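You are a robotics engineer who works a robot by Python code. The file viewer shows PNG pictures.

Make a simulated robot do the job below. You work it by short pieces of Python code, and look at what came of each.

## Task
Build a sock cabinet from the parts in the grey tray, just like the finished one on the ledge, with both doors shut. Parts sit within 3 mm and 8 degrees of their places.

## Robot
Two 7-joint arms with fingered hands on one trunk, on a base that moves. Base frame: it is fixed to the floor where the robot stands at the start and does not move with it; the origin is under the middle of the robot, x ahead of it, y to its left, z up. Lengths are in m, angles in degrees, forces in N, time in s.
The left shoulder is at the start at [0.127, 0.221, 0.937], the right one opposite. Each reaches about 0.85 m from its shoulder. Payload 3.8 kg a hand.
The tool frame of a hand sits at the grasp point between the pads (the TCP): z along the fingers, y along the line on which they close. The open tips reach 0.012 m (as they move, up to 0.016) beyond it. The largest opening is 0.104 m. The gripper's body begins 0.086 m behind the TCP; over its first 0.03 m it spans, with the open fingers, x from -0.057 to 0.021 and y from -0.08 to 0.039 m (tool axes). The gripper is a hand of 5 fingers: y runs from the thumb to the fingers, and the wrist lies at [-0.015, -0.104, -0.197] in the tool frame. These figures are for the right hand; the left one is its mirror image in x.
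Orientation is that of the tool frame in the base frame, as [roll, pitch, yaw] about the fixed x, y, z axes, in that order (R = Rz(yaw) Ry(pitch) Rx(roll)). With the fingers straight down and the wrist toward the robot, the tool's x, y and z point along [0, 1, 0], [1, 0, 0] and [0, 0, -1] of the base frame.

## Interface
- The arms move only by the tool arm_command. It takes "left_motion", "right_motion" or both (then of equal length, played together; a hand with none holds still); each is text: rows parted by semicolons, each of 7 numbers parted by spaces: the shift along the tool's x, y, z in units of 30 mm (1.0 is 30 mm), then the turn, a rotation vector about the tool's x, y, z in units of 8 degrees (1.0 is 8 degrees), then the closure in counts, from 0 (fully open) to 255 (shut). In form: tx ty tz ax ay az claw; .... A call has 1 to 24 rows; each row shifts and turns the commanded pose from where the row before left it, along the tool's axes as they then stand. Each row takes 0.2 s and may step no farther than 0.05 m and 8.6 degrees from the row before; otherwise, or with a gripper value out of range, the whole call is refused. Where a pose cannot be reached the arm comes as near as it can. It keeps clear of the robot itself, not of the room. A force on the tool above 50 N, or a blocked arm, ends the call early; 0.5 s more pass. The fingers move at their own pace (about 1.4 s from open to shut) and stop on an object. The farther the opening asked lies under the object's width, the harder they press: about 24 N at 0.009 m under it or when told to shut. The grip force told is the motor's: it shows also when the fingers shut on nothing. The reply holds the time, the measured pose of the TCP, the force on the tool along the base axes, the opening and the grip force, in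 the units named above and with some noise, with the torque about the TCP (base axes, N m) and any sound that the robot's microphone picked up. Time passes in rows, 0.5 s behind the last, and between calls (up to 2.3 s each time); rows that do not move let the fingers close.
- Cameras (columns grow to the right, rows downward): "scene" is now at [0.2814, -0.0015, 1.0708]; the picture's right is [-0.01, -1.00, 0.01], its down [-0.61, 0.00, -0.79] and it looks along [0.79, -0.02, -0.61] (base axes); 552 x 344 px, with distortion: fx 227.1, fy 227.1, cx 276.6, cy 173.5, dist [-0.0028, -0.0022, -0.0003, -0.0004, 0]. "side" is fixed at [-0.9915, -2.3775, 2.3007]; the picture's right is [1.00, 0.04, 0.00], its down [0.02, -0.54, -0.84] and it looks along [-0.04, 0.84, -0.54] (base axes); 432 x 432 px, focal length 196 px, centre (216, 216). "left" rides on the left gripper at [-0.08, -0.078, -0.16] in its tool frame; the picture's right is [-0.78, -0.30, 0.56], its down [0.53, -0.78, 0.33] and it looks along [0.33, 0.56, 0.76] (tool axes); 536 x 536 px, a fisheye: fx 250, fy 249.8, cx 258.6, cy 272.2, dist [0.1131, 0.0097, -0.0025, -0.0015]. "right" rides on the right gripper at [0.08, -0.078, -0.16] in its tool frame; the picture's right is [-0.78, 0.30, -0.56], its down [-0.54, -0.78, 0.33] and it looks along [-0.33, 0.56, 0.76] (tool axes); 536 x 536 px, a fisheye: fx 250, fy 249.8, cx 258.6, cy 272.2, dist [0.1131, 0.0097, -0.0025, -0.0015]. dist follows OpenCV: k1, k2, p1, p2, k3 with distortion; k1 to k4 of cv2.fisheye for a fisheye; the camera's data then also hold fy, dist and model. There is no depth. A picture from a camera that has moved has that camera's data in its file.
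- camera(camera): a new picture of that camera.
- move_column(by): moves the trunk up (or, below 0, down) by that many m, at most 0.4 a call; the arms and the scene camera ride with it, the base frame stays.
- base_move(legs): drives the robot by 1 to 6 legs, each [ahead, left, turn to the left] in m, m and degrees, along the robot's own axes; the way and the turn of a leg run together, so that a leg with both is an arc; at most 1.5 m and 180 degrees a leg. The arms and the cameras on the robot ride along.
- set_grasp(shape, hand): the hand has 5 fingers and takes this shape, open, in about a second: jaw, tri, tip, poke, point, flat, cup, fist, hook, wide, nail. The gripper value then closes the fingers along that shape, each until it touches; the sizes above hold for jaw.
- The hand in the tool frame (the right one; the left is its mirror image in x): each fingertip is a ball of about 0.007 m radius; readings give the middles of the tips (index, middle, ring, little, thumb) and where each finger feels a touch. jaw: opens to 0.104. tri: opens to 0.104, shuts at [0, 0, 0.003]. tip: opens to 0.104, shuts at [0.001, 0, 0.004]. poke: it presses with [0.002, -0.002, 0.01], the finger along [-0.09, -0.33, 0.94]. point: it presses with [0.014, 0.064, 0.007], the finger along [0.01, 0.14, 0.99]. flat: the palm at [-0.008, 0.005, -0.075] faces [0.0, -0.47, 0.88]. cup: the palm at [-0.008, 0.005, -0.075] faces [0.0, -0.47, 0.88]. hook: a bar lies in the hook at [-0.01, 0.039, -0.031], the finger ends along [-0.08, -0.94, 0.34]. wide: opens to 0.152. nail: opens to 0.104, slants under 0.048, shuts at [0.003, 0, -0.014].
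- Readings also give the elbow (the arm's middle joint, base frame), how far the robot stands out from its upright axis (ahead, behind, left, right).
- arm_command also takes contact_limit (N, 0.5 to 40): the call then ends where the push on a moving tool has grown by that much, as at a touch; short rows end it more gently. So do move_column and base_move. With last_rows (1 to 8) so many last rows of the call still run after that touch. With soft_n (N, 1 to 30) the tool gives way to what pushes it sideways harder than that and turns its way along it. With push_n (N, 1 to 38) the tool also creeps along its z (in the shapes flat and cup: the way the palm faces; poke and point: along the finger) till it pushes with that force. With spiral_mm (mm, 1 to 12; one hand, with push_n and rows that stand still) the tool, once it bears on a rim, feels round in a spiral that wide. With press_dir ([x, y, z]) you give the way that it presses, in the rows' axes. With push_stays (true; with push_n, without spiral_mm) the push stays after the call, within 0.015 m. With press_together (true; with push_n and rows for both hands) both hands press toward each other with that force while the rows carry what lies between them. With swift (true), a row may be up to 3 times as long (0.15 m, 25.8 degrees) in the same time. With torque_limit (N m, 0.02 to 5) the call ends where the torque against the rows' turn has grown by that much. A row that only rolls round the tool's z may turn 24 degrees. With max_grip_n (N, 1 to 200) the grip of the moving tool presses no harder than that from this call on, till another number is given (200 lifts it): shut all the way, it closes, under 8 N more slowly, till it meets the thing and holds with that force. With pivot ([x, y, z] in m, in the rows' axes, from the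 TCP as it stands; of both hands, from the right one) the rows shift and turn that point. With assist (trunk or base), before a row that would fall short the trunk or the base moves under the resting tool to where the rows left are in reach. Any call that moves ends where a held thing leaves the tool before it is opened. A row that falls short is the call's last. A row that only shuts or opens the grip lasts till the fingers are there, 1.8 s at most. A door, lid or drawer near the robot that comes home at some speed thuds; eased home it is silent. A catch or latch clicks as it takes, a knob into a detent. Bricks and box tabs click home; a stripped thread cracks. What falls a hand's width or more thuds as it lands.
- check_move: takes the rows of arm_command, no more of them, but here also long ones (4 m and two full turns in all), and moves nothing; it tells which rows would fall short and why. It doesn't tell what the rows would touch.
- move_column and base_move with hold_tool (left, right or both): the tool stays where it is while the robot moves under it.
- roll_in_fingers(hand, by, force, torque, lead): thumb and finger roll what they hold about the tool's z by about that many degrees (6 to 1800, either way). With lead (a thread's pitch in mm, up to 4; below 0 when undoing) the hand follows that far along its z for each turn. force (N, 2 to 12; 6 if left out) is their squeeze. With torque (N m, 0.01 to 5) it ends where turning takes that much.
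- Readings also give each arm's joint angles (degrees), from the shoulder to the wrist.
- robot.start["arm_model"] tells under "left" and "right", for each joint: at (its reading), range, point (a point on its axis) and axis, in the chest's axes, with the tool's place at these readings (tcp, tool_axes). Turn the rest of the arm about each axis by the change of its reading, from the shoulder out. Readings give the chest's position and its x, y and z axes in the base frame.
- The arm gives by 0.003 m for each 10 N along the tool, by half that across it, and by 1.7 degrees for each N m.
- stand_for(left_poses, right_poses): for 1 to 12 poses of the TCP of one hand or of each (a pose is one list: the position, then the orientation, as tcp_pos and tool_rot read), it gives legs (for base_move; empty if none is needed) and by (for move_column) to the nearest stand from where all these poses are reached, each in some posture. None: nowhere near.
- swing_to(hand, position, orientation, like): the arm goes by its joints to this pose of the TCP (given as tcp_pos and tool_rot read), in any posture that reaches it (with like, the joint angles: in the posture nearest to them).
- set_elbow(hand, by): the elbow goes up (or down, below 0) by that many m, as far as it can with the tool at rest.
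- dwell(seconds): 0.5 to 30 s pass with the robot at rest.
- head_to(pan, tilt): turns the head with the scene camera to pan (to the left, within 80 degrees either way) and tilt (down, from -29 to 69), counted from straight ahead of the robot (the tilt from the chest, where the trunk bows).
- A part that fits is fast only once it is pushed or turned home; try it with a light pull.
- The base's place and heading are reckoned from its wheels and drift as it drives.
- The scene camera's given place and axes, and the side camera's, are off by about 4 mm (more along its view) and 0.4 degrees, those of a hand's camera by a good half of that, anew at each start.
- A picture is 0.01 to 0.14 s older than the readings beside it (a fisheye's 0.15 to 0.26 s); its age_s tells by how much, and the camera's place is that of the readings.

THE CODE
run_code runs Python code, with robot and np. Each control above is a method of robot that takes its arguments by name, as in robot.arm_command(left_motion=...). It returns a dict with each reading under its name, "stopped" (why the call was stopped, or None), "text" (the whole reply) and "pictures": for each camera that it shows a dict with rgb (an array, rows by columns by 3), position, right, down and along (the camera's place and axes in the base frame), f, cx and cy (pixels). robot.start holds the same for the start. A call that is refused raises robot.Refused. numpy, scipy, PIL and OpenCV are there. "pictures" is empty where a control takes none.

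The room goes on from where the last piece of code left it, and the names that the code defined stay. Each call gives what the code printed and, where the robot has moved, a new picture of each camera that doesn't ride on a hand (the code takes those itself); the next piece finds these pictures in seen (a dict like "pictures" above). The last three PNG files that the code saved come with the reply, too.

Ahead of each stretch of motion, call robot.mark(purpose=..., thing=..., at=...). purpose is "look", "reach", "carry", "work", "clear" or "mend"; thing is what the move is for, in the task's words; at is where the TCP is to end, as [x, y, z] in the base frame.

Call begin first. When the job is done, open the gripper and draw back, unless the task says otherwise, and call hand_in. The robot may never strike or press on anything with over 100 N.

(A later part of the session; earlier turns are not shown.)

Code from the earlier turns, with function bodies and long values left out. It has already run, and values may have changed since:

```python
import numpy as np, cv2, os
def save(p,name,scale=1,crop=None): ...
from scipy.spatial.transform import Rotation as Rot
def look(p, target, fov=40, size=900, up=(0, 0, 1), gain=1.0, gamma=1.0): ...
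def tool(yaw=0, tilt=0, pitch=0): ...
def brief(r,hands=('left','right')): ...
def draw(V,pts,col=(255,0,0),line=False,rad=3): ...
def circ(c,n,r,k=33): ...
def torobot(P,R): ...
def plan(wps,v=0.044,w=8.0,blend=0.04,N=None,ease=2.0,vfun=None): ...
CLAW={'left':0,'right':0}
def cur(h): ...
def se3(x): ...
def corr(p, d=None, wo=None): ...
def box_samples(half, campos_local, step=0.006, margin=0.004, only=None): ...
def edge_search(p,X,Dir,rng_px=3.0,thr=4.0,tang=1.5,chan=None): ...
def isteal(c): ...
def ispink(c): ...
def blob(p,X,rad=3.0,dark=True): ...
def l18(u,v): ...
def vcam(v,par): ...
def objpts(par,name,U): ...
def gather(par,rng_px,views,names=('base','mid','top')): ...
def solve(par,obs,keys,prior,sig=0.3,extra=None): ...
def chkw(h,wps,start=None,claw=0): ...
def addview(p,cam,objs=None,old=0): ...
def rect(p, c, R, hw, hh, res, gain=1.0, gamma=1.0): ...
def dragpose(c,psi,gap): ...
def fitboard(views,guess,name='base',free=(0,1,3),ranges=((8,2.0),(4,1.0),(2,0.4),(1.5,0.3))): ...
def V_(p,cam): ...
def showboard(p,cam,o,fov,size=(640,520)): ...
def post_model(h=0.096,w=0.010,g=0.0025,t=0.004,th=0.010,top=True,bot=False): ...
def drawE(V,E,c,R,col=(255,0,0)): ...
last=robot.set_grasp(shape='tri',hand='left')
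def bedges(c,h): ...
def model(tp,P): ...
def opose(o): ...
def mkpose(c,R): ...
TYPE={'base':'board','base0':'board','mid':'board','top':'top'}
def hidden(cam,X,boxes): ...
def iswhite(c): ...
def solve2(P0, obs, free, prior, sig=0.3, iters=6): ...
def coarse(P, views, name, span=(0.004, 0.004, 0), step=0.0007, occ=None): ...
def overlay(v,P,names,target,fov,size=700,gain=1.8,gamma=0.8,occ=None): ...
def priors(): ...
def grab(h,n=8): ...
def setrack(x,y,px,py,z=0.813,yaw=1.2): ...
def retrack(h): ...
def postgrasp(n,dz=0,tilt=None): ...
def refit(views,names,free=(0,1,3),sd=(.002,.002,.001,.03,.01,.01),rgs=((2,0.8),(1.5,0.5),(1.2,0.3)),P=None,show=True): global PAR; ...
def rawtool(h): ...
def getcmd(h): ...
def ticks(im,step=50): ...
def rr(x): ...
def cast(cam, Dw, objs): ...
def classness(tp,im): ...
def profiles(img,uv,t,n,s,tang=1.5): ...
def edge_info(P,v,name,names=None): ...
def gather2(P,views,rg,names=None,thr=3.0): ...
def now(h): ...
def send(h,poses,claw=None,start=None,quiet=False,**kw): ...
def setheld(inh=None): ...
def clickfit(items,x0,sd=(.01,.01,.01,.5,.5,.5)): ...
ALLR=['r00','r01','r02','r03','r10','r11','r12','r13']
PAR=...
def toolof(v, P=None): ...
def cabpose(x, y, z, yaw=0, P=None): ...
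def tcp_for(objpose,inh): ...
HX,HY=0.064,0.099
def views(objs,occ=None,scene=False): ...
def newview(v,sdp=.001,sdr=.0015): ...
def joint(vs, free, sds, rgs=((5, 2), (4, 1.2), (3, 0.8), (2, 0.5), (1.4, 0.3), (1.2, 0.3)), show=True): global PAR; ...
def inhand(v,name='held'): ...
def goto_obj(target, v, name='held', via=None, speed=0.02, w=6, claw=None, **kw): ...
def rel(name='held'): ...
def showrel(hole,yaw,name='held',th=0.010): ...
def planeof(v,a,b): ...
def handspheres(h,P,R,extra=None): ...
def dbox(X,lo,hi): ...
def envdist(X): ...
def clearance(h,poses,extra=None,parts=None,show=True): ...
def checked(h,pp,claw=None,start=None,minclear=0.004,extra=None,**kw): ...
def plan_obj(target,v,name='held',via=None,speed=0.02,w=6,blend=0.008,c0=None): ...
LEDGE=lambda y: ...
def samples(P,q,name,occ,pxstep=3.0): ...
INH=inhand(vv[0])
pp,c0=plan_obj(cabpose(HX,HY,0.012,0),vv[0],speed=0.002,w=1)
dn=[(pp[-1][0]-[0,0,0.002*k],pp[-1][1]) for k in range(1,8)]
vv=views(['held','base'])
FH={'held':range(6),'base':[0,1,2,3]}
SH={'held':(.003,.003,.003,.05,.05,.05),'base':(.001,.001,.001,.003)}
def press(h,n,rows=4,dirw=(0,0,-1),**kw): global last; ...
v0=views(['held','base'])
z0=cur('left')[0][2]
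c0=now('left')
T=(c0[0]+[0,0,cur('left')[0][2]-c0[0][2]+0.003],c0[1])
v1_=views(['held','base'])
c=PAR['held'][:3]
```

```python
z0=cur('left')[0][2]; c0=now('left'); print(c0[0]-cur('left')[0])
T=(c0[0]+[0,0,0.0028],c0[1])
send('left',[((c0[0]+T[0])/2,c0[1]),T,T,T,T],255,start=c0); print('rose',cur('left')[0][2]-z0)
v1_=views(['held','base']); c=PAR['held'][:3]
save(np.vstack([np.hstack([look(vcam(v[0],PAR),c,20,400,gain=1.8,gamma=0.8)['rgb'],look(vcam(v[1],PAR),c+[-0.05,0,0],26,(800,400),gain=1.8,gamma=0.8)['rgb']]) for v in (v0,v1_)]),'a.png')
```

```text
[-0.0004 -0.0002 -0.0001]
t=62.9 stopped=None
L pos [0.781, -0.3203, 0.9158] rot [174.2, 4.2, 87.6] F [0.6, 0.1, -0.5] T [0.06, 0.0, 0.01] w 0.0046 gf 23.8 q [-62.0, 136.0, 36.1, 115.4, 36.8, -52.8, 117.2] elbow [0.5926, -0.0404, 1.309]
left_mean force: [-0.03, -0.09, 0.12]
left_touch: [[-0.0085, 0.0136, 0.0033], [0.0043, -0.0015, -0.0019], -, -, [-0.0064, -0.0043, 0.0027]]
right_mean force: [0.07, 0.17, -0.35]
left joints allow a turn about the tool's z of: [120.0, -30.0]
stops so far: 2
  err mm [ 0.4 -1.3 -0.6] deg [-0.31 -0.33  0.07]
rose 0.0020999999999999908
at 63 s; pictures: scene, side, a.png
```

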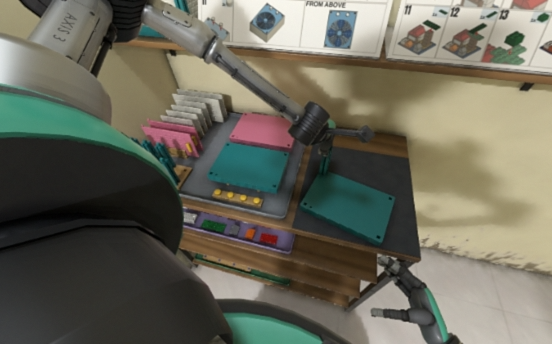

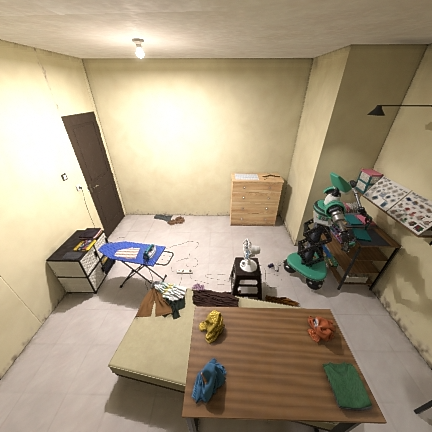

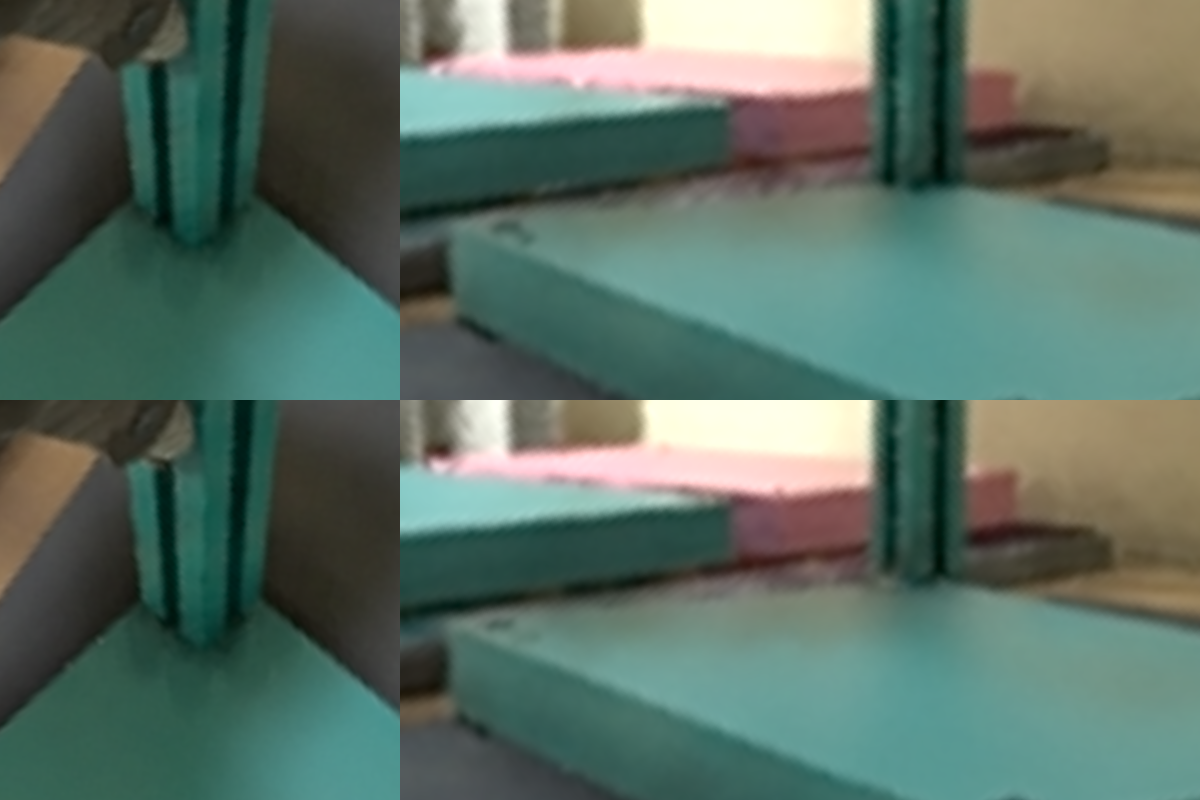

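```python
press('left',28,9)
print(last['text'][-300:])
setheld(); v2_=views(['held','base']); joint(v2_,FH,SH,show=False); showrel((HX,HY,0),0); print(inhand(v2_[0])[0],INH[0])
c=PAR['held'][:3]
save(np.hstack([look(vcam(v2_[0],PAR),c,14,600,gain=2.2,gamma=0.8)['rgb'],look(vcam(v2_[1],PAR),c,8,600,gain=1.8,gamma=0.8)['rgb']]),'a.png')
```

```text
t=64.9 stopped=None
L pos [0.78, -0.3211, 0.9133] rot [173.6, 4.5, 87.5] F [-2.9, 4.2, 27.0] T [-0.12, -0.01, 0.0] w 0.0051 gf 24.2 q [-63.3, 136.3, 36.4, 114.6, 35.2, -52.6, 118.2] elbow [0.5939, -0.0409, 1.3058]
left_mean force: [-2.67, 3.28, 21.25]
left_touch: [[-0.0083, 0.0149, 0.003], [0.0042, -0.0008, -0.003], -, -, [-0.0056, -0.0027, 0.0024]]
right_mean force: [0.13, 0.18, 0.0]
left joints allow a turn about the tool's z of: [120.0, -20.0]
stops so far: 2
  moved mm [-1.  -0.8 -2.5]
left (down, up): [-0.311, 0.145]
robot x, y, heading: [0.2264, -0.3423, -19.7]
stands out: [0.549, 0.387, 0.489, 0.502]
chest position: [0.2147, -0.3413, 1.2403]
chest axes: [[0.9403, -0.3361, -0.0538], [0.3366, 0.9417, 0.0006], [0.0505, -0.0187, 0.9986]]
head pan, tilt: [36.1, 48.0]
stops so far: 2
tip rel hole mm [ 0.7   0.29 -9.41] rot deg [0.54 0.07 0.55]
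[ 0.0006 -0.0025  0.0842] [-0.0011 -0.0021  0.0854]
at 65 s; pictures: scene, side, a.png
```

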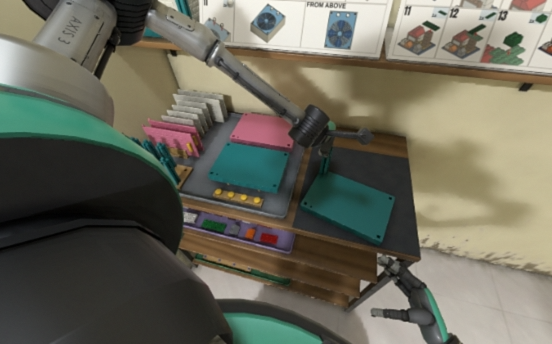

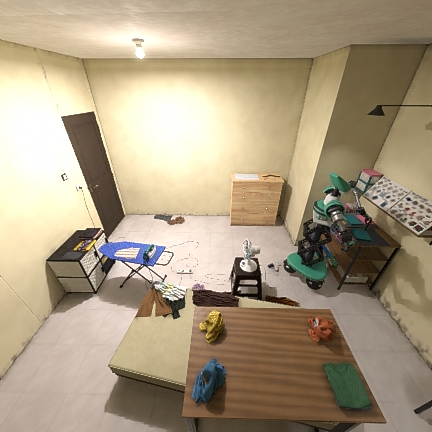

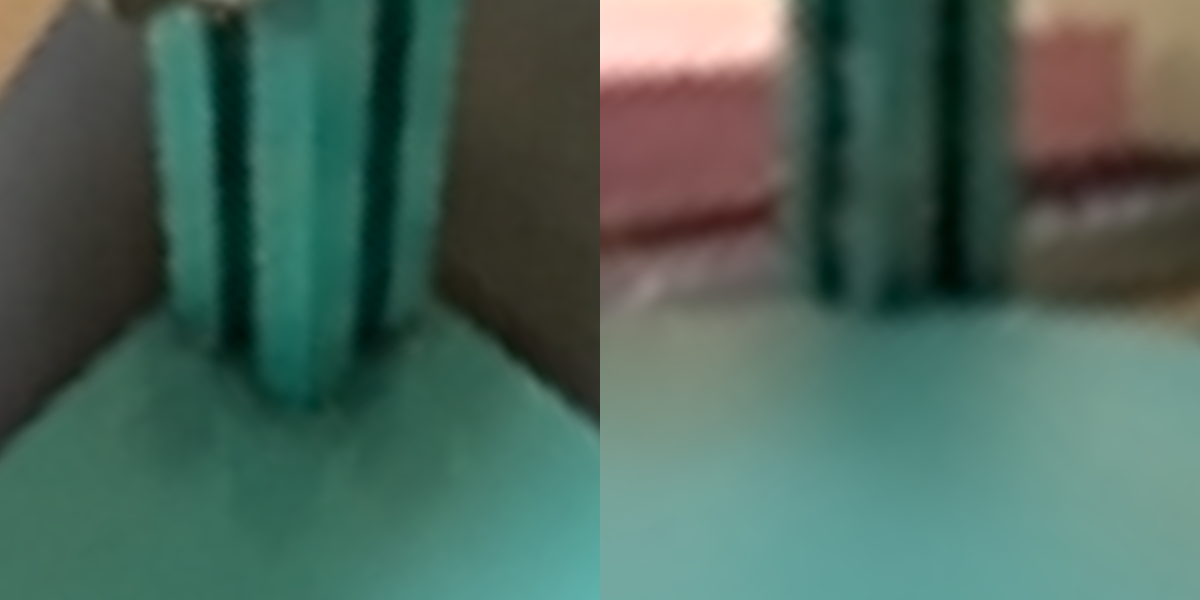

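```python
z0=cur('left')[0][2]; c0=now('left'); print(c0[0]-cur('left')[0])
T=(np.array([*c0[0][:2],z0+0.0035]),c0[1])
send('left',[((c0[0]+T[0])/2,c0[1]),T,T,T,T,T],255,start=c0); print('rose',cur('left')[0][2]-z0)
setheld(); v2_=views(['held','base']); joint(v2_,FH,SH,show=False); showrel((HX,HY,0),0)
```

```text
[ 0.0006  0.002  -0.0155]
t=66.6 stopped=None
L pos [0.7805, -0.3197, 0.9175] rot [174.5, 4.0, 87.5] F [1.6, -0.4, -0.6] T [-0.01, -0.03, 0.0] w 0.0044 gf 23.9 q [-61.8, 135.9, 36.1, 115.4, 37.2, -52.7, 116.6] elbow [0.5919, -0.0397, 1.3083]
left_mean force: [0.35, -0.47, -0.25]
left_touch: [[-0.0086, 0.0138, 0.0038], [0.0041, -0.0007, -0.0029], -, -, [-0.0064, -0.0029, 0.0025]]
right_mean force: [0.17, 0.02, 0.05]
left joints allow a turn about the tool's z of: [120.0, -30.0]
stops so far: 2
  err mm [-0.1 -0.6  0.7] deg [-0.06 -0.04 -0.08]
rose 0.0041999999999999815
tip rel hole mm [ 0.    0.5  -5.62] rot deg [-0.14  0.14  0.12]
at 67 s; pictures: scene, side
```

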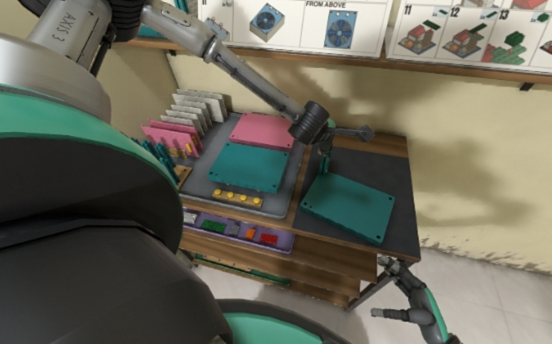

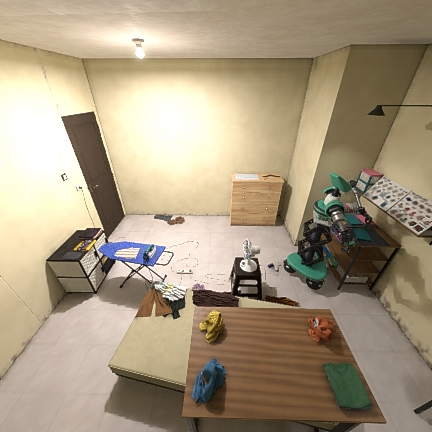

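```python
c0=now('left')
send('left',[(c0[0]-[0,0,0.002*k],c0[1]) for k in (1,2,3)],255,start=c0,contact_limit=4)
robot.mark(purpose='clear',thing='post 1',at=[0.76,-0.30,0.975])
c0=now('left'); T=(c0[0]+c0[1]@np.array([0,0.003,0]),c0[1])
up=plan([T,(T[0]+[0,0,0.04],T[1]),(np.array([0.755,-0.28,0.975]),tool(-2,4))],v=0.025,blend=0.015)
print(clearance('left',up))
send('left',[c0,c0,T,T]+up,[215,175,135,120]+[120]*len(up),start=c0)
TYPE['pBL']='post'; PAR['pBL']=mkpose(*cabpose(HX,HY,0)); OBST=['pBL']
vv=views(['pBL','base']); joint(vv,{'pBL':range(6),'base':[0,1,2,3]},{'pBL':SH['held'],'base':SH['base']}); showrel((HX,HY,0),0,'pBL')
save(np.hstack([overlay(vv[0],PAR,['pBL','base'],PAR['pBL'][:3]+[0,0,0.04],40,500),overlay(vv[1],PAR,['pBL','base'],PAR['pBL'][:3]+[0,0,0.06],26,500)]),'a.png')
```

```text
t=68.0 stopped=stopped in row 3 (left hand): the force on the tool changed by as much as was asked; the commanded pose now lies on the row's line, as far along as the tool got
L pos [0.7799, -0.3198, 0.9138] rot [174.5, 4.0, 87.5] F [0.3, 0.0, 0.4] T [0.0, -0.03, 0.0] w 0.0044 gf 23.9 q [-62.4, 136.1, 36.2, 115.1, 36.7, -52.7, 117.0] elbow [0.5927, -0.0383, 1.311]
left_touch: [[-0.0084, 0.014, 0.004], [0.0042, -0.0014, -0.0028], -, -, [-0.006, -0.0025, 0.0013]]
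left joints allow a turn about the tool's z of: [120.0, -30.0]
stops so far: 2
stopped in row 3 (left hand): the force on the tool changed by as much as was asked; the commanded pose now lies on the row's line, as far along as the tool got
  err mm [-0.7 -0.7  3.2] deg [-0.04 -0.04 -0.08]
clear mm: ledge 83 (row 5, s6), poster 123 (row 3, s0), table 165 (row 0, s10)
0.0830767951155729
t=72.9 stopped=None
L pos [0.7569, -0.2801, 0.9744] rot [180.0, -3.9, 88.0] F [-0.1, 0.1, 0.7] T [0.02, -0.01, -0.01] w 0.0528 gf 0.0 q [-47.0, 132.2, 32.8, 122.2, 56.2, -58.3, 99.4] elbow [0.5632, -0.0134, 1.3502]
left joints allow a turn about the tool's z of: [40.0, -60.0]
stops so far: 2
  err mm [ 1.9 -0.1 -0.6] deg [-0.1  0.  -0. ]
pBL [ 0.7896 -0.3282  0.8288] [-16.02  -1.19   0.71] moved [ 2.9 -0.1  0.1] sd [1.84 1.23 0.98]
base [ 0.6997 -0.4091  0.8176] [-13.65] moved [-1.3  0.  -0.4] sd [0.69 0.68 0.69]
  view left [-0.2 -1.1  0.3  0.5 -0.2 -0.5] [('pBL', 38, 0.42), ('base', 11, 0.15)]
  view right [-0.3  0.1  0.2  0.1 -0.4  0.6] [('pBL', 21, 0.09), ('base', 92, 0.37)]
tip rel hole mm [ 4.1   0.59 -9.54] rot deg [-1.18  0.74 -2.36]
at 73 s; pictures: scene, side, a.png
```

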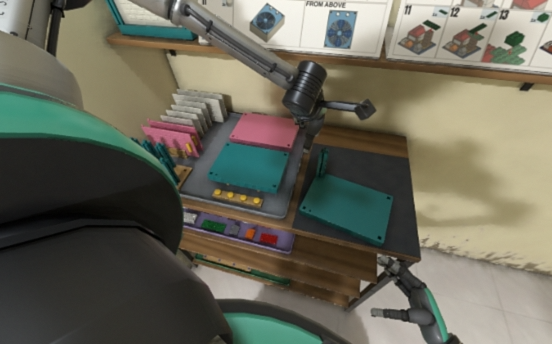

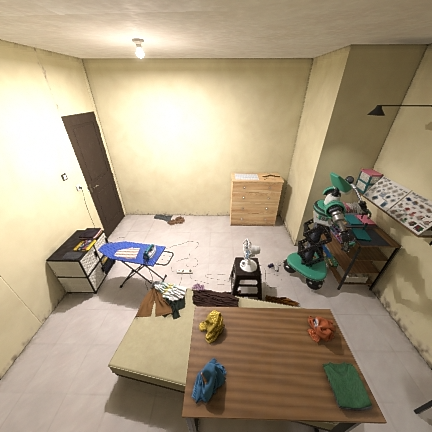

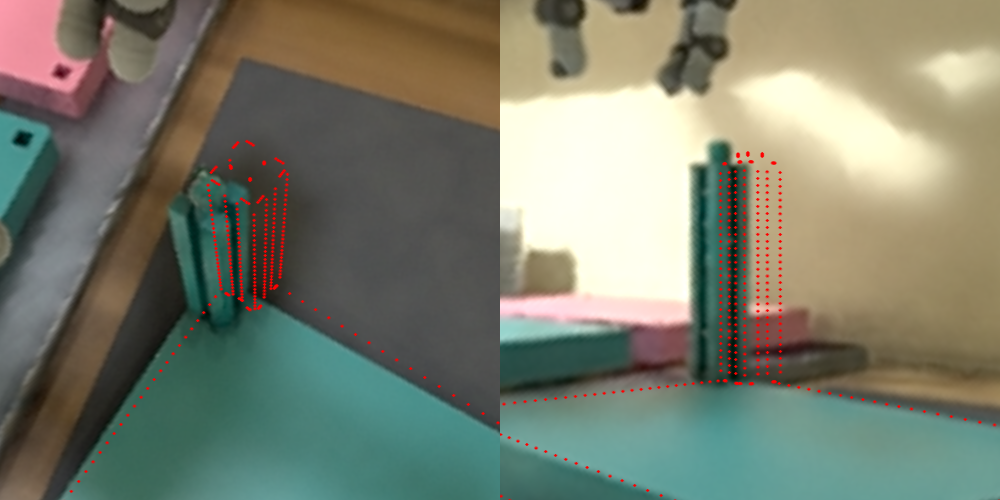

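```python
def tie():
    # parts that sit on the cabinet follow the bottom board
    for n,(x,y,z,yaw) in TIED.items(): PAR[n]=mkpose(*cabpose(x,y,z,yaw))
TIED={'pBL':(HX,HY,0,0)}
vv=views(['base'],scene=True)
PAR['base']=np.array([0.697,-0.407,0.8177,np.radians(-10.5)])
joint(vv,{'base':[0,1,3]},{'base':(.01,.01,.001,.05)},rgs=((8,3),(6,2),(4,1.2),(3,0.8),(2,0.5),(1.3,0.3))); tie()
save(np.hstack([overlay(vv[0],PAR,['pBL','base'],PAR['base'][:3]+[0,0.02,0.02],70,600),overlay(vv[1],PAR,['pBL','base'],PAR['base'][:3]+[0,0,0.03],55,(900,600))]),'a.png')
```

```text
base [ 0.6955 -0.4052  0.8177] [-10.24] moved [-1.5  1.8  0. ] sd [0.74 0.72 0.  ]
  view left [ 0.5 -2.  -1.2  0.8  1.  -1.6] [('base', 82, 0.06)]
  view right [-1.   1.2  0.5 -0.5 -0.9 -0.3] [('base', 132, 0.13)]
  view scene [-0.4 -0.   0.3  0.1 -0.7  0.1] [('base', 164, 0.09)]
at 73 s; pictures: a.png
```

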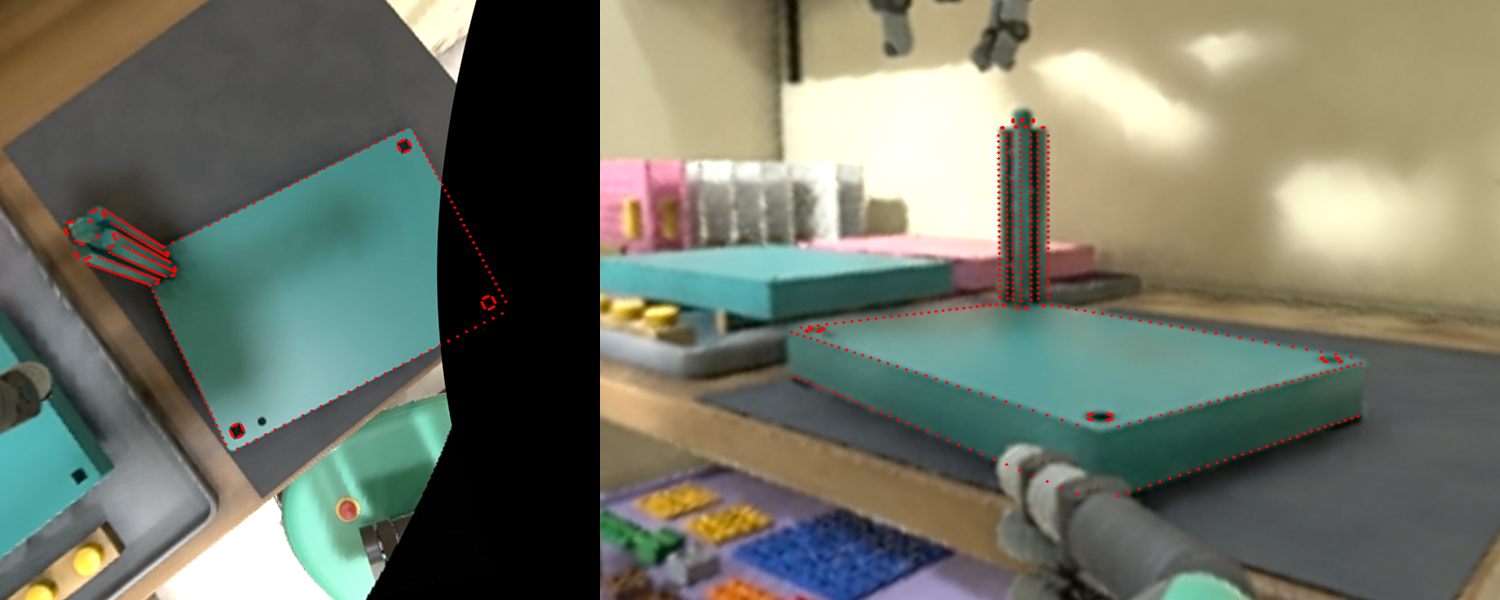

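```python
setrack(0.6420,0.1035,0.0522,0.047,z=0.8155,yaw=1.4); RACK=[n for n in ALLR if n!='r10']
robot.mark(purpose='reach',thing='post 2',at=[0.693,0.152,0.905])
last=robot.set_grasp(shape='tip',hand='left'); CLAW['left']=0; print(last['left_fingertips'])
def postgrasp(n,dz=0,tilt=10,yaw=1.4,depth=0.012):
    o=PAR[n]; R=tool(yaw,tilt); return np.array([o[0],o[1],o[2]+0.1-depth+dz])-R@np.array([-0.0005,0.001,0.003]),R
c0=now('left')
pp=plan([c0,(np.array([0.735,-0.10,0.97]),tool(0,10)),postgrasp('r11',0.055),postgrasp('r11',0.036)],blend=[0.08,0.015])
r=checked('left',pp,np.minimum(175,np.linspace(25,260,len(pp))),start=c0); print(last['left_fingertips'])
v=dict(p=grab('left'),cam='left',old=0,objs=['r11','r00','r01'],occ=RACK)
def rackfit(v,names,tilt=False):
    global PAR
    newview(v,0.003,0.002); v['objs']=names
    P=PAR; pr=priors()
    for rg,sg in ((5,2),(4,1.2),(3,0.8),(2,0.5),(1.3,0.3)):
        obs=gather2(P,[v],rg); P,SD,rs=solve2(P,obs,{'v%d'%v['id']:None},pr,sg,iters=4)
    PAR=P; Pm,Rm=toolof(v); print('hand really at',Pm,'reading off by',((Pm-v['p']['tool'][0])*1000).round(1),[(o[1],len(e),round(float(np.median(np.abs(e))),2)) for o,e in zip(obs,rs)])
rackfit(v,['r11','r00','r01','r12','mid'])
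V=overlay(v,PAR,RACK,[0.68,0.14,0.89],42,900,gain=1.6); save(V,'a.png')
```

```text
[[0.0, 0.0556, 0.003], [0.0082, -0.003, -0.0454], [0.0256, -0.0072, -0.0567], [0.0355, -0.0087, -0.062], [0.0, -0.0594, 0.0024]]
clear mm: ledge 84 (row 0, s6), pBL 91 (row 0, s7), wall 102 (row 11, s9)
t=77.5 stopped=None
L pos [0.6929, 0.1537, 0.9421] rot [180.0, -9.9, 91.0] F [0.6, -0.1, -0.6] T [-0.03, 0.01, 0.02] w 0.0299 gf 0.1 q [22.4, 127.1, -71.4, 112.6, 35.7, -7.9, 76.1] elbow [0.3736, 0.102, 1.3861]
left joints allow a turn about the tool's z of: [360.0, -150.0]
stops so far: 2
  err mm [ 0.9  2.  -0.4] deg [-0.1 -0.  -0.4]
[[-0.0001, 0.0226, 0.0034], [0.0097, -0.0043, -0.047], [0.0246, -0.0062, -0.0544], [0.0363, -0.0086, -0.0621], [0.0001, -0.0242, 0.0031]]
hand really at [0.6955 0.1581 0.94  ] reading off by [ 2.6  4.4 -2.1] [('r11', 106, 0.28), ('r00', 68, 0.48), ('r01', 81, 0.27), ('r12', 36, 0.8), ('mid', 87, 0.18)]
at 77 s; pictures: scene, side, a.png
```

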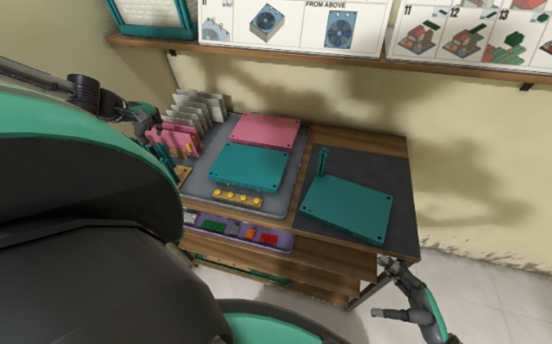

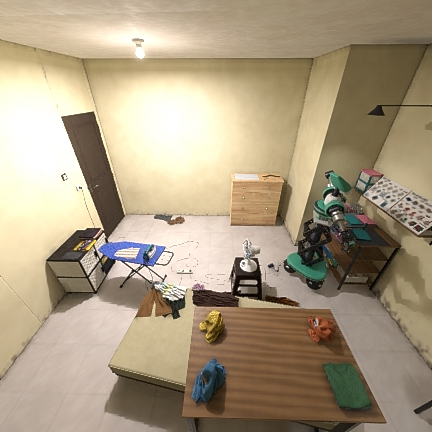

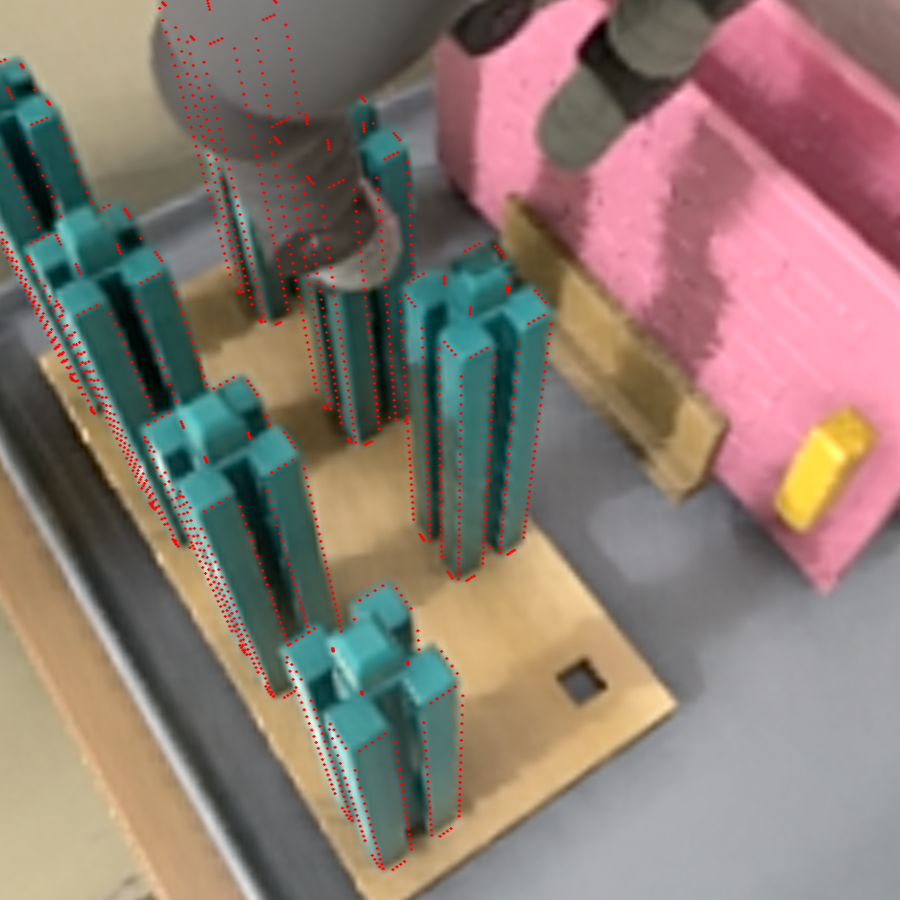

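```python
def settle(s=0.5):
    global last
    last=robot.dwell(seconds=s)
print(cur('left')[0],last['time_s']); settle(); print(cur('left')[0],last['time_s'],now('left')[0])
v=dict(p=grab('left'),cam='left',old=0,objs=['r11','r00','r01'],occ=RACK)
rackfit(v,['r11','r00','r01','r12','mid']); print(PAR['v%d'%v['id']])
v['p2']=0; v3=dict(p=v['p'],cam='left',old=0,occ=RACK); rackfit(v3,['r11','r00','r01']); print(PAR['v%d'%v3['id']])
v4=dict(p=v['p'],cam='left',old=0,occ=RACK); rackfit(v4,['mid','top']); print(PAR['v%d'%v4['id']])
v5=dict(p=v['p'],cam='left',old=0,occ=RACK,objs=['r11','r00','r01','r02'])
Pq=refit([v5],['r11','r00','r01','r02'],free=(0,1,2),sd=(.005,.005,.005,.03,.02,.02),rgs=((5,2),(4,1.2),(3,0.8),(2,0.5),(1.2,0.3)))
P,R=cur('left'); V=look(vcam(v5,PAR),P,24,700,gain=1.8); 
for t_ in np.array(last['left_fingertips'])[[0,4]]:
    X=R@t_+P; draw(V,circ(X,X-V['position'],0.007),(0,255,0),True)
save(V,'a.png')
```

```text
[0.6929 0.1537 0.9421] 77.5
[0.693  0.154  0.9416] 78.0 [0.6921 0.1518 0.9427]
hand really at [0.6953 0.1574 0.9401] reading off by [ 2.3  3.4 -1.5] [('r11', 106, 0.26), ('r00', 64, 0.41), ('r01', 83, 0.24), ('r12', 37, 0.68), ('mid', 89, 0.13)]
[-0.0015  0.0001  0.0039 -0.0016 -0.0024 -0.0003]
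hand really at [0.6952 0.157  0.9409] reading off by [ 2.2  3.  -0.7] [('r11', 104, 0.31), ('r00', 64, 0.31), ('r01', 81, 0.23)]
[-0.0019 -0.0003  0.0031 -0.0024 -0.0016 -0.0019]
hand really at [0.6946 0.1547 0.9413] reading off by [ 1.6  0.7 -0.3] [('mid', 109, 0.07), ('top', 122, 0.07)]
[-0.0006 -0.0006  0.0014  0.0008 -0.0006  0.    ]
r11 [0.6923 0.1505 0.8128] [1.4 0.  0. ] moved mm [-0.7 -1.3 -2.7] sd [0.63 0.86 1.43] [(100, 0.22)]
r00 [0.6397 0.1016 0.8144] [1.4 0.  0. ] moved mm [-2.3 -1.9 -1.1] sd [0.16 0.4  1.2 ] [(64, 0.16)]
r01 [0.6388 0.1483 0.8152] [1.4 0.  0. ] moved mm [-2.1 -2.2 -0.3] sd [0.17 0.83 1.39] [(81, 0.24)]
r02 [0.6392 0.2008 0.8086] [1.4 0.  0. ] moved mm [-0.5  3.4 -6.9] sd [0.17 1.24 1.48] [(109, 0.33)]
at 78 s; pictures: scene, side, a.png
```

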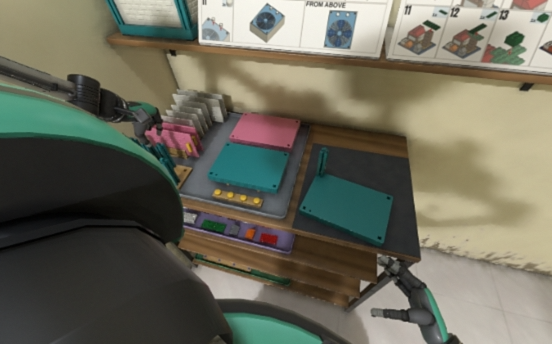

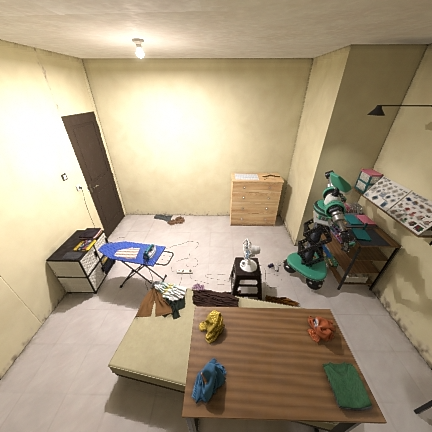

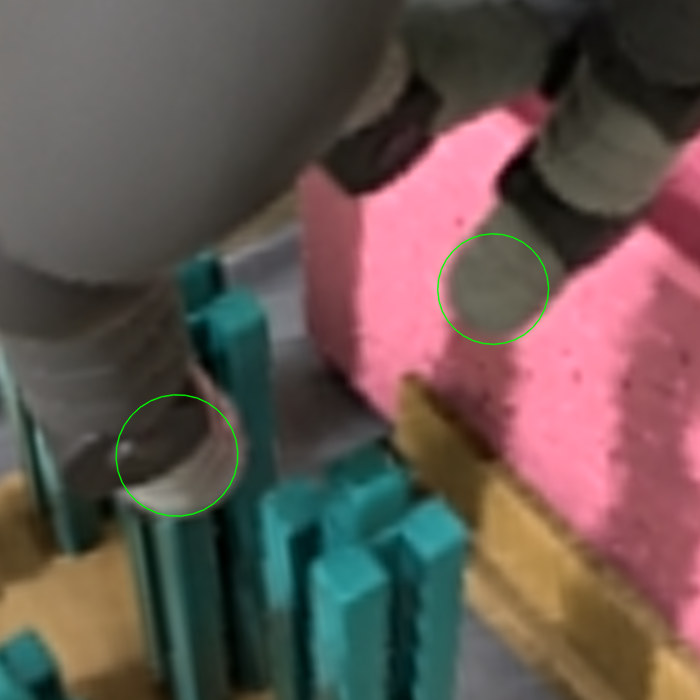

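```python
def plan_tcp(targets,v,speed=0.02,w=6,blend=0.008,c0=None,**kw):
    c0=c0 or now('left'); Pm,Rm=toolof(v)
    return plan([c0]+[(c0[0]+np.array(Pn)-Pm,Rn@Rm.T@c0[1]) for Pn,Rn in targets],v=speed,w=w,blend=blend,**kw),c0
pp,c0=plan_tcp([postgrasp('r11',0.026),postgrasp('r11')],v,speed=0.015)
r=checked('left',pp+[pp[-1]]*3,[175]*(len(pp)+1)+[255,255],start=c0,max_grip_n=12); print(last['left_fingertips'])
vg_=dict(p=grab('left'),cam='left',old=0,occ=RACK); rackfit(vg_,['r00','r01','mid'])
PAR['held']=PAR['r11'].copy(); RACK.remove('r11'); vg_['objs']=['held']; vg_['occ']=RACK
PAR=refit([vg_],['held'],free=range(6),sd=(.001,.001,.001,.05,.05,.05),rgs=((4,1.2),(3,0.8),(2,0.5),(1.2,0.3))); INH=inhand(vg_); print(INH)
save(overlay(vg_,PAR,['held'],PAR['held'][:3]+[0,0,0.06],32,600,gain=1.8),'a.png')
```

```text
clear mm: wall 104 (row 0, s9), ledge 144 (row 0, s6), table 151 (row 3, s7)
t=80.8 stopped=None
L pos [0.6881, 0.146, 0.909] rot [179.7, -10.0, 91.7] F [0.3, -0.5, -0.2] T [0.02, 0.0, -0.01] w 0.013 gf 6.2 q [31.0, 121.4, -78.2, 112.6, 29.7, -13.2, 76.9] elbow [0.3664, 0.1179, 1.3518]
left_mean force: [0.38, 0.07, -0.05]
left_touch: [[-0.0007, 0.0084, 0.0043], -, -, -, [-0.0008, -0.0127, 0.0032]]
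right_mean force: [-0.14, -0.04, -0.19]
left joints allow a turn about the tool's z of: [360.0, -150.0]
stops so far: 2
  err mm [-0.7 -0.1 -0.1] deg [ 0.09 -0.4   0.14]
[[0.0002, 0.0134, 0.004], [0.0091, -0.0033, -0.0535], [0.0251, -0.0079, -0.0619], [0.0361, -0.0071, -0.0682], [0.0003, -0.0184, 0.0027]]
hand really at [0.6904 0.1487 0.9078] reading off by [ 2.3  2.7 -1.2] [('r00', 103, 0.32), ('r01', 120, 0.31), ('mid', 88, 0.1)]
held [0.6931 0.1516 0.8156] [-2.21 -2.1  -0.95] moved mm [ 0.1 -0.1  0.1] sd [0.61 0.82 0.9 ] [(68, 0.2)]
(array([-0.0135,  0.0024,  0.0913]), array([[-0.0658,  0.9747,  0.2135],
       [ 0.9975,  0.0696, -0.0102],
       [-0.0248,  0.2123, -0.9769]]))
at 81 s; pictures: scene, side, a.png
```

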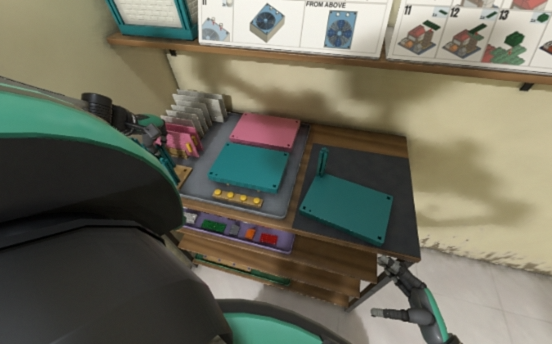

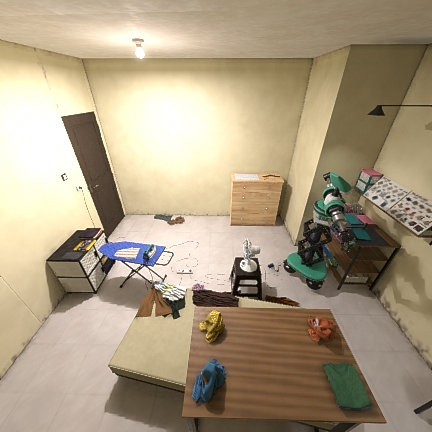

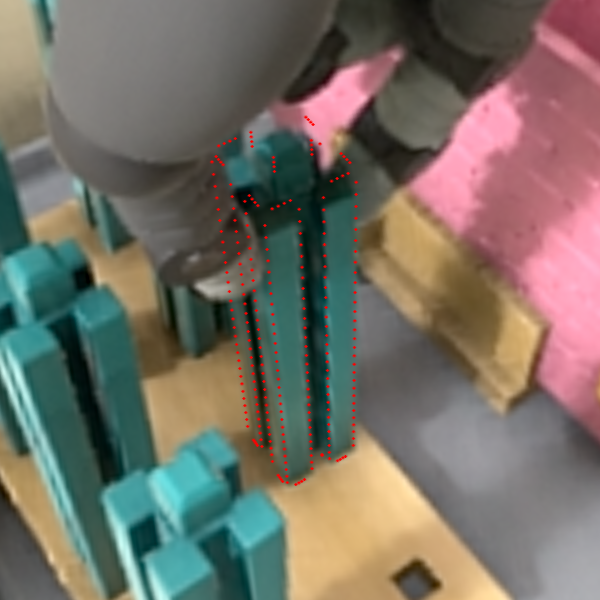

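```python
def inh_from_pinch(v,n):
    P,R=toolof(v); tc=np.array([t for t in last['left_touch'] if not isinstance(t,str) and t is not None]).mean(0) if False else None
    tips=np.array(last['left_fingertips'])[[0,4]].mean(0); X=P+R@tips; b=PAR[n][:3]; z=(X-b)/np.linalg.norm(X-b)
    y=np.cross(z,R[:,1]); y/=np.linalg.norm(y); Ro=np.stack([np.cross(y,z),y,z],1); return R.T@(b-P),R.T@Ro
INH=inh_from_pinch(vg_,'r11'); print(INH, type(last['left_touch']))
def slerpR(A,B,t): return A@Rot.from_rotvec(Rot.from_matrix(A.T@B).as_rotvec()*t).as_matrix()
def heldspheres(inh,tp='post'):
    if tp=='post': return np.array([[*(inh[0]+inh[1]@np.array([0,0,z])),0.0] for z in (-0.01,)])
def carry_post(hole,zb,yaw,via=(0.745,-0.14,0.99),gap=0.008,lift=0.06,claw=255):
    c0=now('left'); Th=tcp_for(cabpose(hole[0],hole[1],zb+0.010+gap,yaw),INH)
    robot.mark(purpose='carry',thing='post to its hole',at=Th[0].tolist())
    wps=[c0,(c0[0]+[0,0,0.03],c0[1]),(c0[0]+[0.005,-0.04,lift],c0[1])]+[(np.array(p,float),slerpR(c0[1],Th[1],t)) for p,t in via]+[(Th[0]+[0,0,0.035],Th[1]),Th]
    pp=plan(wps,blend=[0.012,0.03]+[0.07]*len(via)+[0.025],v=0.04,vfun=lambda p:0.018+0.6*min(np.linalg.norm(p-Th[0]),np.linalg.norm(p-c0[0])))
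    # the post's foot against the parts that stand
    for n in OBST+RACK+['mid']:
        c,Ro=opose(PAR[n]); B=model(TYPE[n],PAR)[0]; X=np.array([[P+R@(INH[0]+INH[1]@np.array([0,0,z])) for z in (-0.005,0.02,0.05,0.08)] for P,R in pp]).reshape(-1,3)
        d=min(dbox((X-c)@Ro,b[:3]-b[3:],b[:3]+b[3:]).min() for b in B)-0.014
        if d<0.012: print('post near',n,round(d*1000))
    print(len(pp),'rows'); return pp+[pp[-1]],c0
pp,c0=carry_post((HX,-HY),0,-90,via=[((0.69,-0.15,0.975),0.55),((0.70,-0.42,0.975),1.0)])
r=checked('left',pp,255,start=c0)
if r:
    setheld(); vv=views(['held','base'],['held','base','pBL']); joint(vv,FH,{'held':(.005,.005,.003,.06,.06,.06),'base':SH['base']},rgs=((7,2.5),(5,2),(4,1.2),(3,0.8),(2,0.5),(1.4,0.3),(1.2,0.3))); showrel((HX,-HY,0),-90); print(inhand(vv[0]))
    c=PAR['held'][:3]; save(np.hstack([overlay(vv[0],PAR,['held','base'],c+[0,0,0.03],34,700),overlay(vv[1],PAR,['held','base'],c+[0,0,0.04],26,700)]),'a.png')
```

```text
(array([-0.0134,  0.0023,  0.0914]), array([[ 0.0083,  0.9883,  0.1526],
       [ 0.9985, -0.    , -0.0543],
       [-0.0536,  0.1528, -0.9868]])) <class 'list'>
22 rows
clear mm: poster 51 (row 20, s0), ledge 56 (row 21, s0), pBL 101 (row 13, s9)
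t=86.6 stopped=None
L pos [0.7399, -0.5177, 0.939] rot [-177.1, -8.8, -10.5] F [1.1, 0.6, -0.2] T [0.02, 0.0, 0.03] w 0.0121 gf 5.3 q [54.3, 21.3, -50.0, 83.2, 64.7, -72.6, -40.5] elbow [0.5723, -0.1445, 1.0731]
left_touch: [[-0.0003, 0.0088, 0.004], -, -, -, [-0.0007, -0.0105, 0.0035]]
left joints allow a turn about the tool's z of: [70.0, -150.0]
stops so far: 2
  err mm [ 0.3 -1.2  0.2] deg [-0.25  0.02  0.18]
held [ 0.7388 -0.5122  0.8463] [-107.49   -2.93    2.52] moved [-2.2  3.4 -0.3] sd [0.68 0.64 0.65]
base [ 0.6961 -0.4058  0.8175] [-10.18] moved [ 0.6 -0.6 -0.2] sd [0.64 0.62 0.59]
  view left [-0.3  0.1 -0.1  0.3 -0.4  0. ] [('held', 152, 0.13), ('base', 83, 0.07)]
  view right [-0.5  0.7 -0.2 -0.3 -0.4 -0.6] [('held', 100, 0.16), ('base', 120, 0.15)]
tip rel hole mm [-3.58  2.4   8.13] rot deg [ 2.71  2.77 -7.24]
(array([-0.0165, -0.0007,  0.0917]), array([[-0.1269,  0.972 ,  0.1978],
       [ 0.9916,  0.1293,  0.0007],
       [-0.0249,  0.1962, -0.9802]]))
at 87 s; pictures: scene, side, a.png
```

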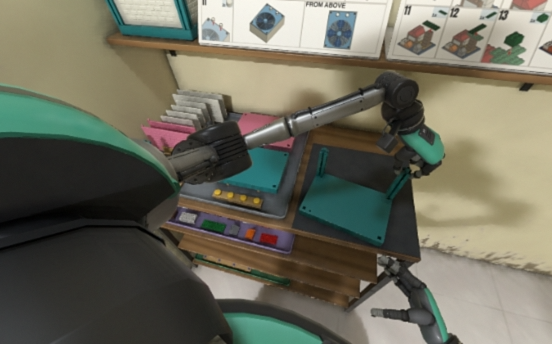

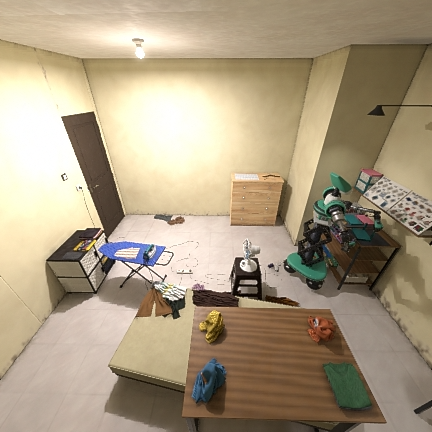

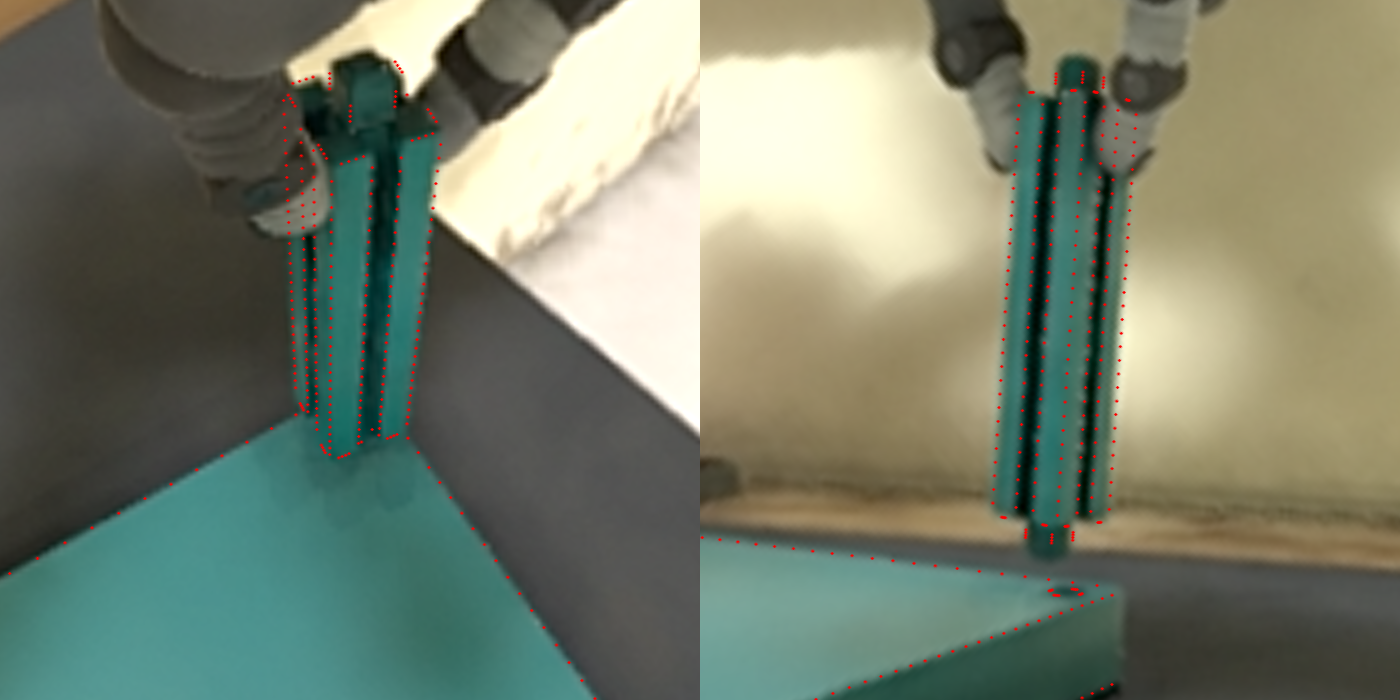

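```python
def insert(hole,zb,yaw,v,name='held',above=0.0125,depth=0.016,limit=4,step=0.003,keep_e=0.5,claw=255):
    c0=now('left'); e=cur('left')[0]-c0[0]
    pp,_=plan_obj(cabpose(hole[0],hole[1],zb+above,yaw),v,name,speed=0.004,w=3,c0=c0)
    pp=[(P+(1-keep_e)*e*np.array([1,1,0])*(i+1)/len(pp),R) for i,(P,R) in enumerate(pp)]
    n=int(np.ceil(depth/step)); dn=[(pp[-1][0]-[0,0,depth*k/n],pp[-1][1]) for k in range(1,n+1)]
    robot.mark(purpose='work',thing='part into its place',at=dn[-1][0].tolist())
    return send('left',pp+dn,claw,start=c0,contact_limit=limit)
def look_held(names,occ,hole,zb,yaw,pic=True,th=0.010):
    global vv,INH
    setheld(); vv=views(['held']+names,['held']+occ); joint(vv,FH,SH,show=False); tie(); showrel((hole[0],hole[1],zb),yaw,th=th); INH=inhand(vv[0])
    if pic:
        c=PAR['held'][:3]; save(np.hstack([overlay(vv[0],PAR,['held']+names,c+[0,0,0.03],34,500),overlay(vv[1],PAR,['held']+names,c+[0,0,0.04],30,500)]),'a.png')
INH=inhand(vv[0])
insert((HX,-HY),0,-90,vv[0]); look_held(['base'],['base','pBL'],(HX,-HY),0,-90)
```

```text
t=88.9 stopped=stopped in row 9 (left hand): the force on the tool changed by as much as was asked; the commanded pose now lies on the row's line, as far along as the tool got
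L pos [0.7397, -0.5132, 0.9311] rot [-180.0, -11.5, -3.1] F [-0.5, 0.3, 0.4] T [-0.02, -0.03, 0.03] w 0.0134 gf 8.2 q [50.0, 24.3, -49.5, 89.5, 58.3, -67.1, -32.5] elbow [0.5633, -0.1265, 1.0631]
left_touch: [[-0.0003, 0.0089, 0.0035], -, -, -, [-0.0014, -0.0113, 0.0033]]
left joints allow a turn about the tool's z of: [100.0, -150.0]
stops so far: 2
stopped in row 9 (left hand): the force on the tool changed by as much as was asked; the commanded pose now lies on the row's line, as far along as the tool got
  err mm [ 0.3  1.  13.6] deg [-0.25 -0.05 -0.19]
tip rel hole mm [-0.6   1.41  0.35] rot deg [ 0.41  0.74 -0.06]
at 89 s; pictures: scene, side, a.png
```

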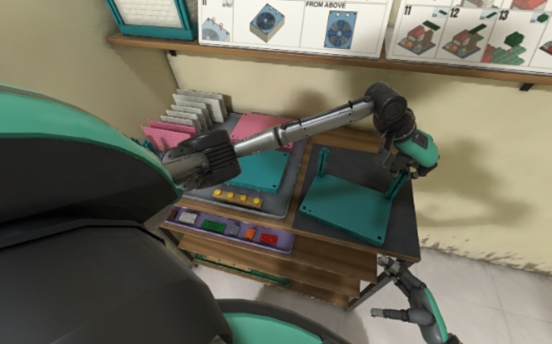

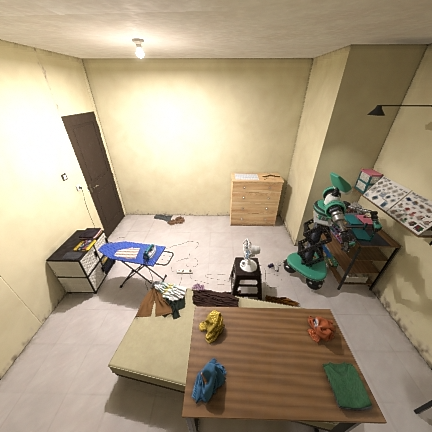

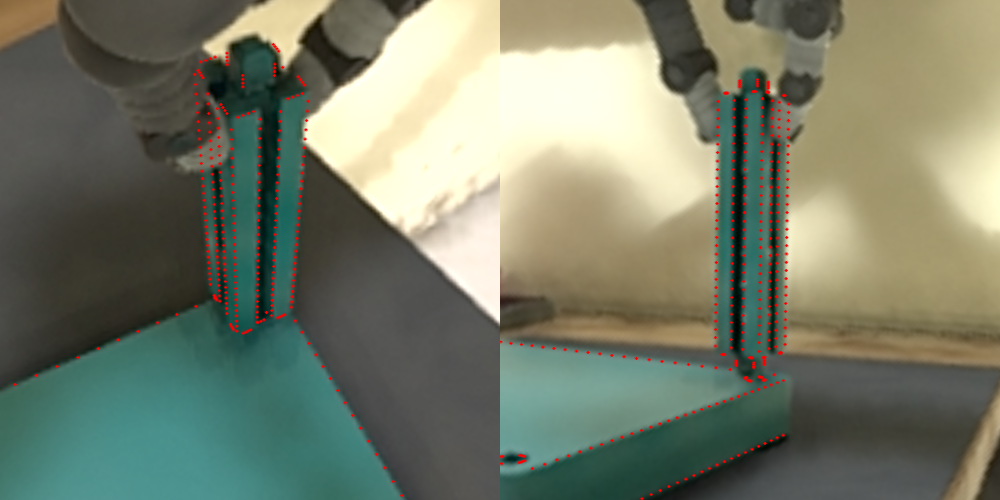

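```python
insert((HX,-HY),0,-90,vv[0],above=0.011,depth=0.015,keep_e=1.0); look_held(['base'],['base','pBL'],(HX,-HY),0,-90)
```

```text
t=90.9 stopped=stopped in row 6 (left hand): the force on the tool changed by as much as was asked; the commanded pose now lies on the row's line, as far along as the tool got
L pos [0.7394, -0.5153, 0.9214] rot [179.6, -12.2, -2.8] F [0.0, 0.0, 1.2] T [0.01, 0.01, 0.03] w 0.0135 gf 8.8 q [48.8, 24.3, -49.9, 89.4, 57.3, -65.4, -32.9] elbow [0.559, -0.1208, 1.0569]
left_touch: [[-0.0021, 0.0094, 0.004], -, -, -, [-0.0011, -0.0106, 0.0029]]
left joints allow a turn about the tool's z of: [100.0, -140.0]
stops so far: 2
stopped in row 6 (left hand): the force on the tool changed by as much as was asked; the commanded pose now lies on the row's line, as far along as the tool got
  err mm [ 1.2 -0.4  5.2] deg [-0.11 -0.11 -0.07]
tip rel hole mm [ 0.32 -0.31 -9.6 ] rot deg [ 0.1   0.05 -0.81]
at 91 s; pictures: scene, side, a.png
```

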